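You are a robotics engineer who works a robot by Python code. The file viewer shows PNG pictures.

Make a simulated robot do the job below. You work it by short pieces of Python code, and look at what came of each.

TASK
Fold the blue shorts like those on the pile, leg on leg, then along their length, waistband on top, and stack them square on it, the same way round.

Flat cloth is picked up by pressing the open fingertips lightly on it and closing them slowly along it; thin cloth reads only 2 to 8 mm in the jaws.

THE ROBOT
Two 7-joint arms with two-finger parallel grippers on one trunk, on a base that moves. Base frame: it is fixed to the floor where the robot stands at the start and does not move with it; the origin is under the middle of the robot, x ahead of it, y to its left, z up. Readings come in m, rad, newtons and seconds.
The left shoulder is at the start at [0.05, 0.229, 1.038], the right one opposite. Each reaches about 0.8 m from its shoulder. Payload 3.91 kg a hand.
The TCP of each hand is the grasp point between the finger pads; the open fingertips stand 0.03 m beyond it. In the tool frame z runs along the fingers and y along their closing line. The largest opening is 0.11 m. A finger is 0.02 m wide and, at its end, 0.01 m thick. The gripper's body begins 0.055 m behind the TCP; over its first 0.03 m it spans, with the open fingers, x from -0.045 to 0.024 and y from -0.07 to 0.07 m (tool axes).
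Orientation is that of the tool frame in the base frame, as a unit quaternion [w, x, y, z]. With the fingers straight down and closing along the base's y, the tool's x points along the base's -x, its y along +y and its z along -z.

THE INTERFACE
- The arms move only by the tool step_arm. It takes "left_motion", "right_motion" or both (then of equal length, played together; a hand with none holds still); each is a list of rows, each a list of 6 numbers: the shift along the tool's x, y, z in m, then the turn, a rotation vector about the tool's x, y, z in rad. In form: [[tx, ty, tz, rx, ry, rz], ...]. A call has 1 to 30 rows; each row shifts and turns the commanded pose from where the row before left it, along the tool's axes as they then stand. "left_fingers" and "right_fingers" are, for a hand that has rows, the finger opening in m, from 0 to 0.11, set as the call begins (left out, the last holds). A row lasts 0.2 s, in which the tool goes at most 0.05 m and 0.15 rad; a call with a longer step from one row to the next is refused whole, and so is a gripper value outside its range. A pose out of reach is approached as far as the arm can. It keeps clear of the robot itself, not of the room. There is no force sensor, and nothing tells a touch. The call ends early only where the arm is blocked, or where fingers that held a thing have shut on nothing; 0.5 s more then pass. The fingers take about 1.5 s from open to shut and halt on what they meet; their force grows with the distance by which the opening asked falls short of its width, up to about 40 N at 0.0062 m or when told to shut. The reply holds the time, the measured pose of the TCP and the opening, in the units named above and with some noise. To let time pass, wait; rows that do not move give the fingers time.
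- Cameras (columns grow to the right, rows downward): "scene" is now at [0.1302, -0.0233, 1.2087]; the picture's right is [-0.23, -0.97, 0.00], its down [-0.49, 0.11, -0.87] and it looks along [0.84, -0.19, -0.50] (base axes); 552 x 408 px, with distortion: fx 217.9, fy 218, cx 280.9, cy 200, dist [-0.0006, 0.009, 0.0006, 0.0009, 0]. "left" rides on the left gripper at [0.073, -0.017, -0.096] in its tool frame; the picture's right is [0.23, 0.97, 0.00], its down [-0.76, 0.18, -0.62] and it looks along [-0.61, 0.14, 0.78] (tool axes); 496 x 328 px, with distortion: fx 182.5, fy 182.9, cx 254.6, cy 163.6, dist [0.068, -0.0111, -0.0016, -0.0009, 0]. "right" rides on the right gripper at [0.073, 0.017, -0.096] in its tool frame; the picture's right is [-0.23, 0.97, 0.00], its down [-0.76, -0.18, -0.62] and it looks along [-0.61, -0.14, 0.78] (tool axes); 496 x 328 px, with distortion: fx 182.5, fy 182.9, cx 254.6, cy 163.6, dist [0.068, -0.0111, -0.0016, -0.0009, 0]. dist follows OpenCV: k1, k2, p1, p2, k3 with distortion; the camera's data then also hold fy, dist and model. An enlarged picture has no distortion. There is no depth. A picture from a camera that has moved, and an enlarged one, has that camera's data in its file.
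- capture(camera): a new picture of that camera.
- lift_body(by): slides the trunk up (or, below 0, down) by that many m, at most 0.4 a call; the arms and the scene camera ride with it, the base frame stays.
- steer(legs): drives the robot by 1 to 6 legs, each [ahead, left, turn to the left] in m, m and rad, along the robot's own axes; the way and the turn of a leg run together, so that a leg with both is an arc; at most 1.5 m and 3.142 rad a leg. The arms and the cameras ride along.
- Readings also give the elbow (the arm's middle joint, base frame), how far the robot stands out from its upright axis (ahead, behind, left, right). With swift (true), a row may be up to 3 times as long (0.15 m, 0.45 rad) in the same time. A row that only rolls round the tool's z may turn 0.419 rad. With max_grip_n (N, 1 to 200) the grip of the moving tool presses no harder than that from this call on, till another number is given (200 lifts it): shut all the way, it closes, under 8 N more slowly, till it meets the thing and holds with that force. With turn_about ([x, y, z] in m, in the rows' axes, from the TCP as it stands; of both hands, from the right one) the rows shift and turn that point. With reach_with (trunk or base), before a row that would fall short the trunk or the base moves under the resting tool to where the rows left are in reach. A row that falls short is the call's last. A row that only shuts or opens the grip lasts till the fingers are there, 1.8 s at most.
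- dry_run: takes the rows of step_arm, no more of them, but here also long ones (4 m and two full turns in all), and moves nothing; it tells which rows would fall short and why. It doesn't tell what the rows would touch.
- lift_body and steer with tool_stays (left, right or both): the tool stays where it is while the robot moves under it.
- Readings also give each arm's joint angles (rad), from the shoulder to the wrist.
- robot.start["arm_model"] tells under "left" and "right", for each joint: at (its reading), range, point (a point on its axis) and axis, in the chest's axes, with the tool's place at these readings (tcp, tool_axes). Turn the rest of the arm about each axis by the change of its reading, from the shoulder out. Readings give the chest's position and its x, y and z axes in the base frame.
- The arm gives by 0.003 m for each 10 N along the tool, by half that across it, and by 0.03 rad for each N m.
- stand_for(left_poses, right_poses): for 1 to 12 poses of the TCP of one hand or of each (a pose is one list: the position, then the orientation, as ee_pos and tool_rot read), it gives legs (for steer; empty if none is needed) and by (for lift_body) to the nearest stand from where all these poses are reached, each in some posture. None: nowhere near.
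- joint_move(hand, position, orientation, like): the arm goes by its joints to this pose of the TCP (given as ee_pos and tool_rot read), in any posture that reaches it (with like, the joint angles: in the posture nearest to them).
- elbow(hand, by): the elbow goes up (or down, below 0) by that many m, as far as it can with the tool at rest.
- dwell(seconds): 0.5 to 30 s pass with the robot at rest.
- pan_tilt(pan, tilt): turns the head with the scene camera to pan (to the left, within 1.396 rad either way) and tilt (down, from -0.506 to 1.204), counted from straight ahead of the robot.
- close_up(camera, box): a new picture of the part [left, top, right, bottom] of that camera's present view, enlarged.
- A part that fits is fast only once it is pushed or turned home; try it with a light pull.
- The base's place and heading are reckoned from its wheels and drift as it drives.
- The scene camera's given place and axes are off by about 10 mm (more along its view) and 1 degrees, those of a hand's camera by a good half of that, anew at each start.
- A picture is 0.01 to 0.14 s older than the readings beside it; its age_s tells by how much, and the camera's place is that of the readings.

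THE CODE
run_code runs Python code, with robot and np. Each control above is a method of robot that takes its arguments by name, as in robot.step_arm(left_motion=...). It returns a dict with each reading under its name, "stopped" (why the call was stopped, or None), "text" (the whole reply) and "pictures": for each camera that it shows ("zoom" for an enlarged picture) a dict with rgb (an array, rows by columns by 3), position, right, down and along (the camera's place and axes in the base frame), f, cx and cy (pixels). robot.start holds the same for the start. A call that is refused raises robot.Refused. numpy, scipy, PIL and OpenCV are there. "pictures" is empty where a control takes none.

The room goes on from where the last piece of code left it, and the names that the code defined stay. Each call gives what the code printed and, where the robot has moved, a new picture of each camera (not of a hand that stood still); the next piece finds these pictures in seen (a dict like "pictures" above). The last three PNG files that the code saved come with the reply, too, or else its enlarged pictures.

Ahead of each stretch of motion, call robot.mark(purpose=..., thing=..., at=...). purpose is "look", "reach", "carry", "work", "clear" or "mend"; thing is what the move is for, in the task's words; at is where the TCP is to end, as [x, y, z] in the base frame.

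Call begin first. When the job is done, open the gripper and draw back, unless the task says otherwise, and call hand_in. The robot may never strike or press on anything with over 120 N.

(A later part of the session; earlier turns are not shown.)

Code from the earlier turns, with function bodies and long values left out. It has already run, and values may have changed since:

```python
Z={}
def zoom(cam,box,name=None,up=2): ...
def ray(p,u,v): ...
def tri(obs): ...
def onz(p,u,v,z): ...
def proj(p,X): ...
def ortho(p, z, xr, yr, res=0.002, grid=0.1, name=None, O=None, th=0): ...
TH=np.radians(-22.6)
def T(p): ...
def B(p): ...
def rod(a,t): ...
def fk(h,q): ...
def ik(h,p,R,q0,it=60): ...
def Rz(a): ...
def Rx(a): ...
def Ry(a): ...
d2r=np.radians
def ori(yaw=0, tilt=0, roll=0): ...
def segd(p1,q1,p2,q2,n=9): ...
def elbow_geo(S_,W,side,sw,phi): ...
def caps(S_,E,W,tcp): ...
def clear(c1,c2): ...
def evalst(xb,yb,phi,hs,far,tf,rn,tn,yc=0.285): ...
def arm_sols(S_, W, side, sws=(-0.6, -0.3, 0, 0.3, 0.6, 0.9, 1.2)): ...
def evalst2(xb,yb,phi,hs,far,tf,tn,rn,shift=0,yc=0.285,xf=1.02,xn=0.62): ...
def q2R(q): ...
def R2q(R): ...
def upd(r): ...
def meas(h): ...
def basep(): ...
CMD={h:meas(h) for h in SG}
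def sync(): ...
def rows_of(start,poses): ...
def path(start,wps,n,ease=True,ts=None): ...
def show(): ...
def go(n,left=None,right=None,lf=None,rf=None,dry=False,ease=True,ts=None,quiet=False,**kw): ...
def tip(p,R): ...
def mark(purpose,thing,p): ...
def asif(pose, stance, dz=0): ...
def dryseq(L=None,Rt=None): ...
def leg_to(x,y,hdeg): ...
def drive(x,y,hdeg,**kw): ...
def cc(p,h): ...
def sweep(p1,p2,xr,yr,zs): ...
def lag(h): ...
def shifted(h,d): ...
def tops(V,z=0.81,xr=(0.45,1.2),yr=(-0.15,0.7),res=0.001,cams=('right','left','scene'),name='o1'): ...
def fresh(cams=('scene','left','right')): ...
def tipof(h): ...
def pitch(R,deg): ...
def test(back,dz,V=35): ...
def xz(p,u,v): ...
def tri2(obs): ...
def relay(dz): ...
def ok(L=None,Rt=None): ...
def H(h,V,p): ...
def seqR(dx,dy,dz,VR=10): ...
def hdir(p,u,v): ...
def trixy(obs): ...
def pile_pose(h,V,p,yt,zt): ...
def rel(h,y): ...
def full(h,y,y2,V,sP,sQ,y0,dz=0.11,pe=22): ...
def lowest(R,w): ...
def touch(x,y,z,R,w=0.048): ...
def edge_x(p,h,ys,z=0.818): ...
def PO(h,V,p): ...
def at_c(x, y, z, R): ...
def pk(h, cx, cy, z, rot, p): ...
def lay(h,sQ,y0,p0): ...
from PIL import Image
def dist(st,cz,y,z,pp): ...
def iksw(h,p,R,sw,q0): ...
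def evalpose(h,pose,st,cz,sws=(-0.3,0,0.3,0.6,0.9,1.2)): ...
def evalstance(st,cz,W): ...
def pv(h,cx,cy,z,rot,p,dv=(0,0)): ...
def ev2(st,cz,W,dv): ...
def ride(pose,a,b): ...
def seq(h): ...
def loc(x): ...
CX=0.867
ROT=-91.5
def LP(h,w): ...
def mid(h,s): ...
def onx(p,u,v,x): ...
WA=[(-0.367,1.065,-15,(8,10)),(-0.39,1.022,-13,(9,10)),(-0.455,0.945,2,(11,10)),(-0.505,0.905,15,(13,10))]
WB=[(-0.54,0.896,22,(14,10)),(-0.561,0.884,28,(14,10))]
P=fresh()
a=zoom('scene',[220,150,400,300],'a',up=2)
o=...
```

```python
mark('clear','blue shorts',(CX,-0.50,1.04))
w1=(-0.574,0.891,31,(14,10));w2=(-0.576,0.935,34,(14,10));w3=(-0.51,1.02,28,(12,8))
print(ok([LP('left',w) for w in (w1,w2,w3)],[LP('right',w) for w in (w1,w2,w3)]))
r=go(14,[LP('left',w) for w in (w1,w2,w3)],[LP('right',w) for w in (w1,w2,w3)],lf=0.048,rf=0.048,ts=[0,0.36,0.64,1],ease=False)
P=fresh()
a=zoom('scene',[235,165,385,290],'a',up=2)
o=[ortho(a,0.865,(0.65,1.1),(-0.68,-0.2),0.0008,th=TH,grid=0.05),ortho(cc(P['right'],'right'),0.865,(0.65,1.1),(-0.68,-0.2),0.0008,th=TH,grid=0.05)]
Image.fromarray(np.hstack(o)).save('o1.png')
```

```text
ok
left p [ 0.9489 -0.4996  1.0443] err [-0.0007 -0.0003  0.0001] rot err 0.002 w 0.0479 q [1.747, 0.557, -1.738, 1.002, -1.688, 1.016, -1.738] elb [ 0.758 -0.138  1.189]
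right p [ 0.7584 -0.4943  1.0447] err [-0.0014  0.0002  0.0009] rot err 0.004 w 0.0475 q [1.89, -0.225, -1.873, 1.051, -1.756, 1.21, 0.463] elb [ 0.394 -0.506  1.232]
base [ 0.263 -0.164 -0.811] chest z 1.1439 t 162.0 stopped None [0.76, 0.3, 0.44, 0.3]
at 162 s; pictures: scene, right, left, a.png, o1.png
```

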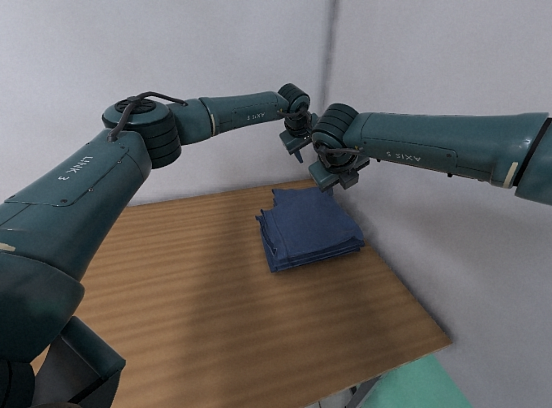

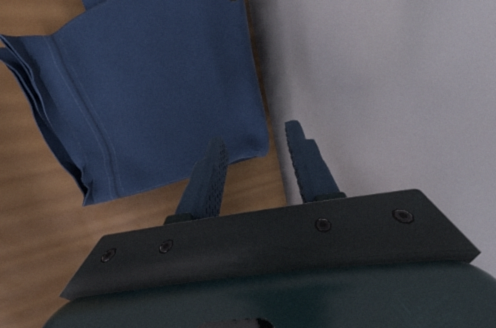

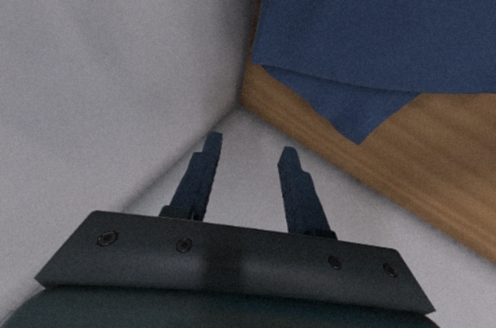

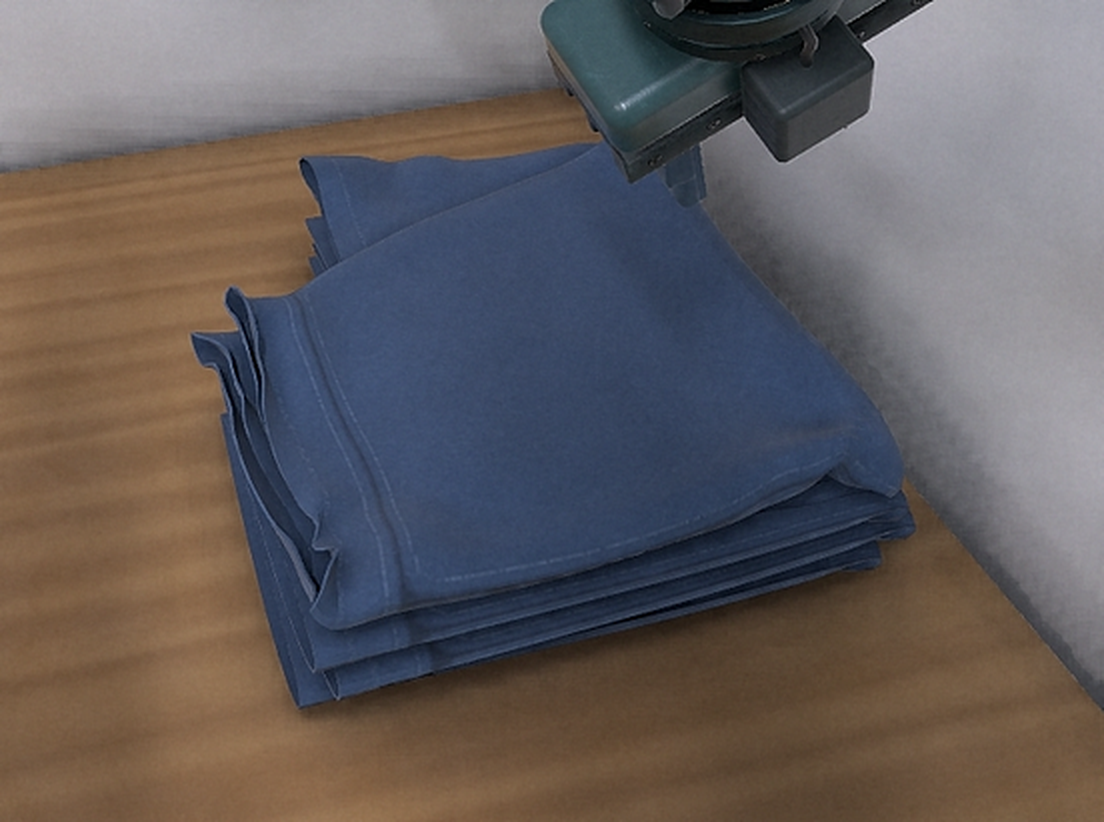

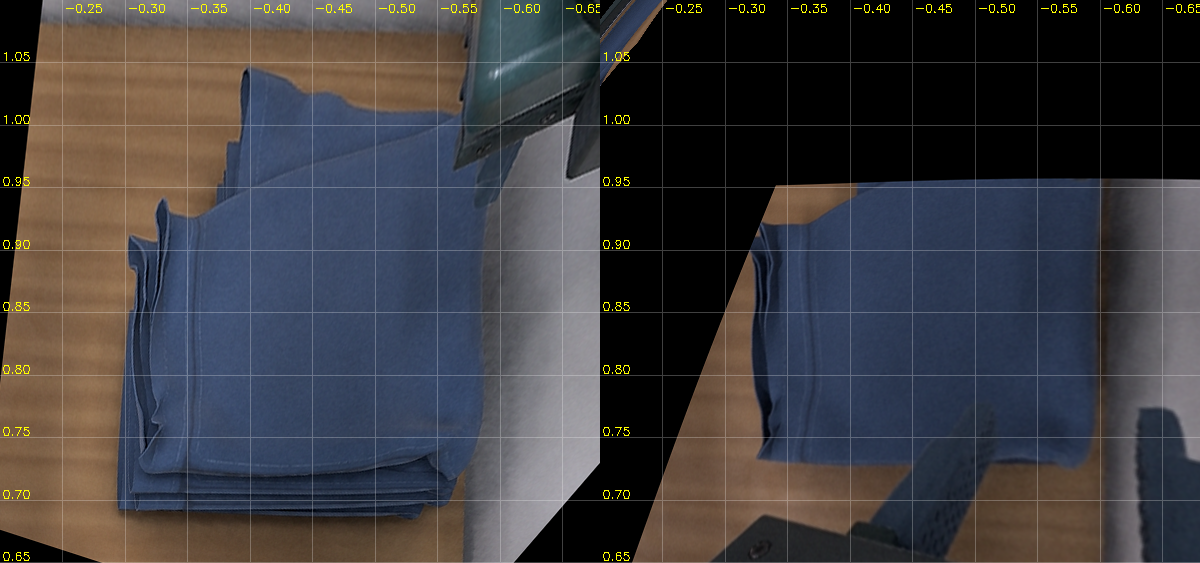

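```python
b=zoom('right',[0,0,300,220],'b',up=2)
c=zoom('left',[230,0,496,170],'c',up=2)
d=zoom('scene',[300,205,380,270],'d',up=2)
```

```text
at 162 s; pictures: b.png, c.png, d.png
```

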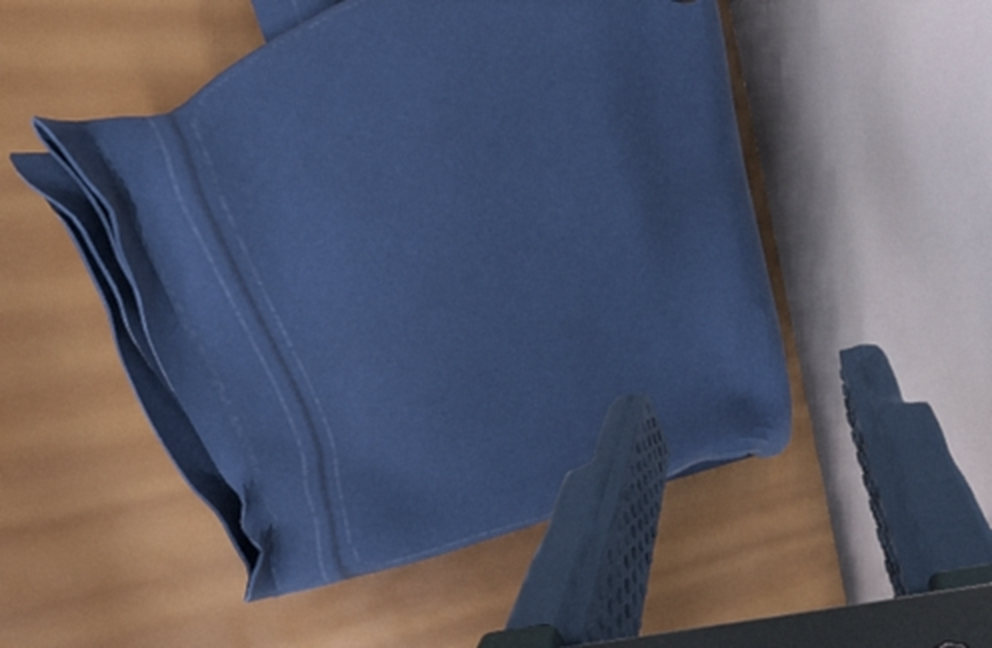

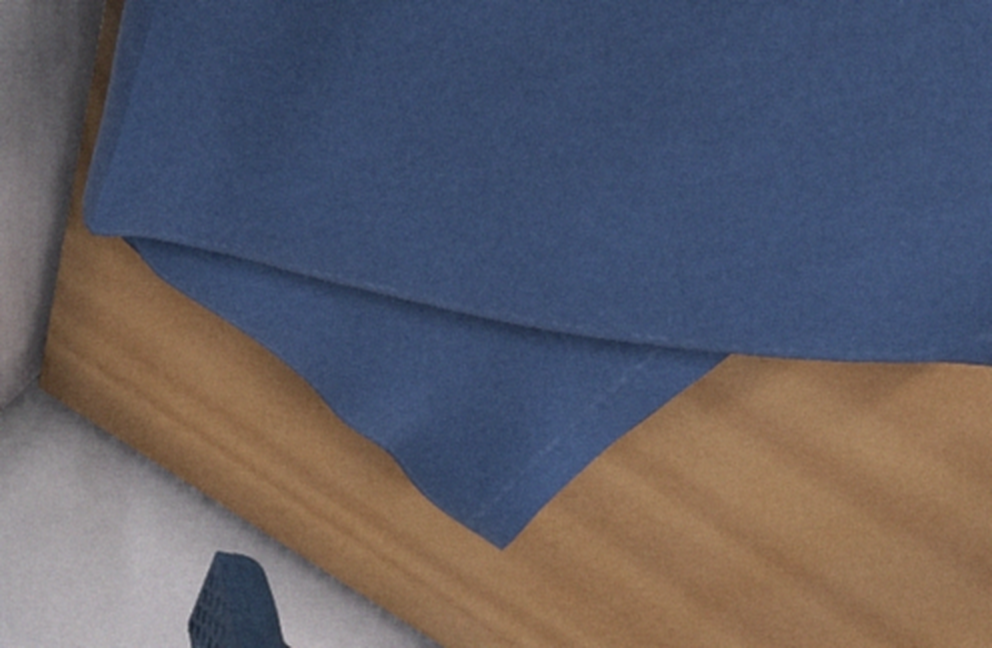

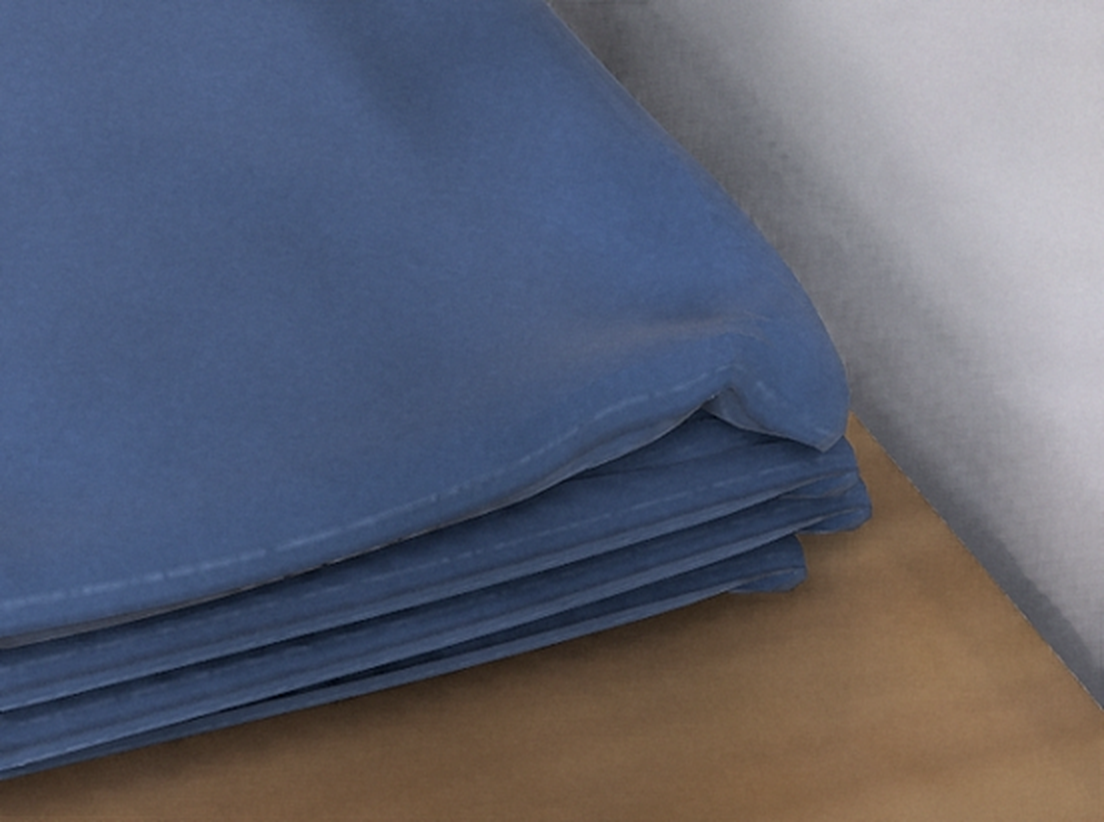

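```python
a=Z['a'];b=cc(Z['b'],'right');c=cc(Z['c'],'left');d=Z['d']
for n,o in dict(wfar_top=[(a,234,286),(b,36,118)],wfar_low=[(a,192,334),(b,11,156)],stitch_corner=[(a,412,574),(b,357,562)],seam_near=[(a,405,603),(b,343,578)],lip=[(a,335,549),(b,262,548)],wnear=[(a,311,613),(b,247,600)],foldnear=[(d,825,449),(b,765,456)],hem=[(a,302,158),(c,503,548)],hem_under=[(a,342,260),(b,268,42)]).items():
    x,e=tri([(p,u/2,v/2) for p,u,v in o]);print(n,T(x).round(3),e)
print('fold far',[T(onz(c,92/2,230/2,z)).round(3).tolist() for z in(0.86,0.87)])
```

```text
wfar_top [ 0.919 -0.331  0.878] [0.0041, 0.0041]
wfar_low [ 0.919 -0.308  0.854] [0.0043, 0.0043]
stitch_corner [ 0.738 -0.361  0.86 ] [0.0064, 0.0064]
seam_near [ 0.731 -0.353  0.855] [0.0044, 0.0044]
lip [ 0.756 -0.333  0.865] [0.0054, 0.0054]
wnear [ 0.735 -0.317  0.857] [0.0056, 0.0056]
foldnear [ 0.725 -0.573  0.853] [0.0034, 0.0034]
hem [ 1.05  -0.403  0.855] [0.0059, 0.0059]
hem_under [ 0.956 -0.399  0.851] [0.0062, 0.0062]
fold far [[1.013, -0.606, 0.86], [1.006, -0.601, 0.87]]
at 162 s; pictures: none, as the robot has not moved
```

```python
EL=(np.array([0.74,-0.10,1.10]),Rz(d2r(22))@pv('left',CX,0,1,ROT,14,(6,0))[1])
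ER=(np.array([0.665,-0.36,1.10]),Rz(d2r(15))@pv('right',CX,0,1,ROT,14,(0,2))[1])
b_=basep();st=(b_[0],b_[1],np.degrees(b_[2]))
ey=[min(a_[3] for a_ in evalpose('right',p_,st,1.145,sws=(0,0.3))) for p_ in path(CMD['right'],[ER],4)]
t=ok([EL],[ER]);print(np.round(ey,3),t)
if t=='ok' and min(ey)>-0.55:
    mark('clear','blue shorts',ER[0])
    r=go(13,[EL],[ER],lf=0.11,rf=0.11)
    P=fresh()
    a=zoom('scene',[235,165,385,290],'a',up=2)
```

```text
[-0.526 -0.534 -0.536 -0.535] ok
left p [ 0.7399 -0.1001  1.1007] err [-0.0001 -0.0001  0.0007] rot err 0.003 w 0.11 q [2.293, 1.717, -1.625, 2.454, -1.51, 1.943, -1.251] elb [0.678 0.183 1.129]
right p [ 0.6644 -0.3598  1.0999] err [-0.0006  0.0002 -0.0001] rot err 0.003 w 0.11 q [2.033, -0.096, -1.627, 1.492, -1.491, 1.33, 0.527] elb [ 0.359 -0.524  1.282]
base [ 0.263 -0.164 -0.811] chest z 1.1462 t 165.1 stopped None [0.48, 0.3, 0.6, 0.3]
at 165 s; pictures: scene, right, left, a.png
```

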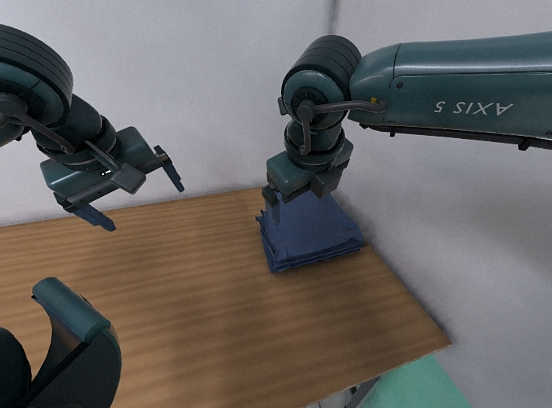

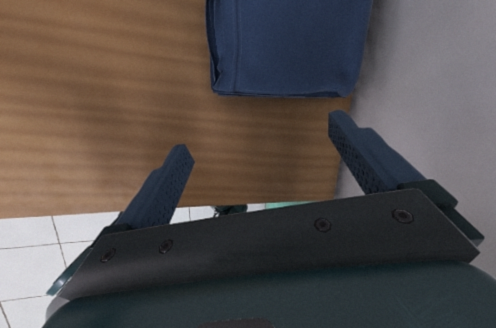

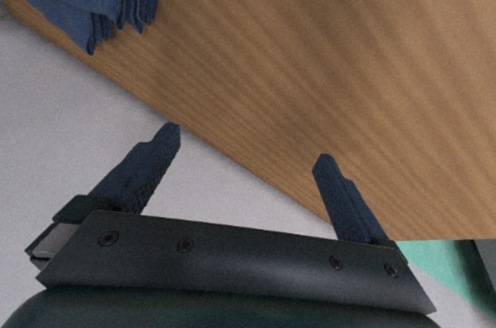

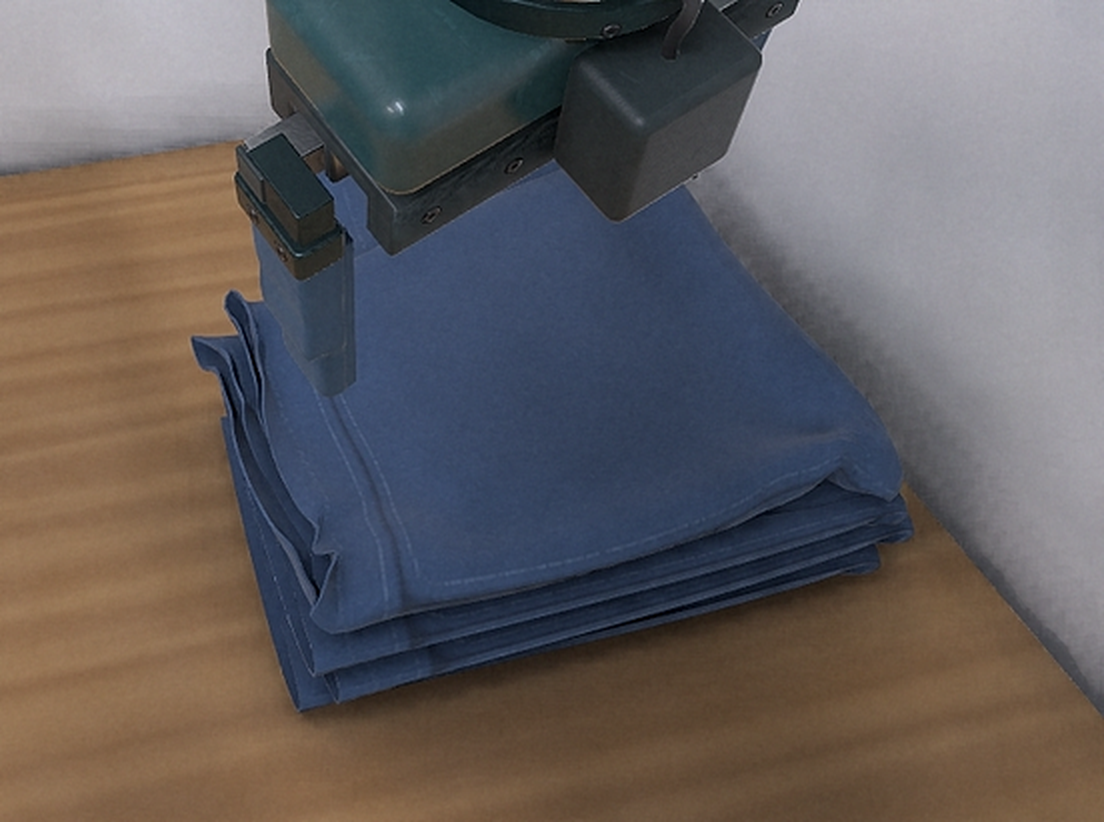

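```python
zoom('left',[20,0,180,90],'b',up=2)
zoom('right',[185,0,395,125],'c',up=2);
```

```text
at 165 s; pictures: b.png, c.png
```

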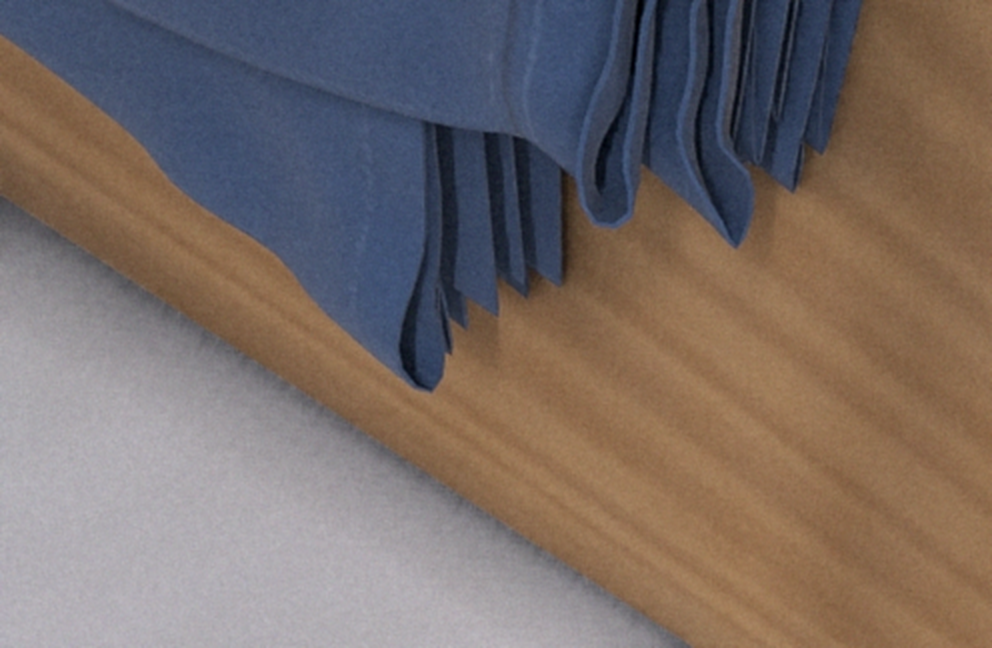

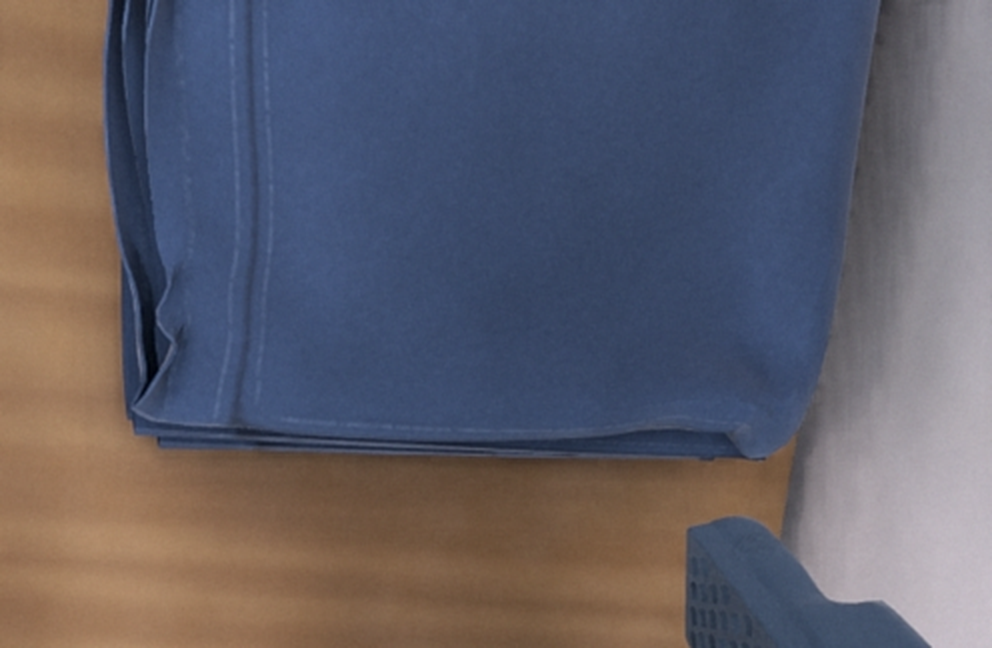

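Request:
hand_in()

```text
Handed in.
```

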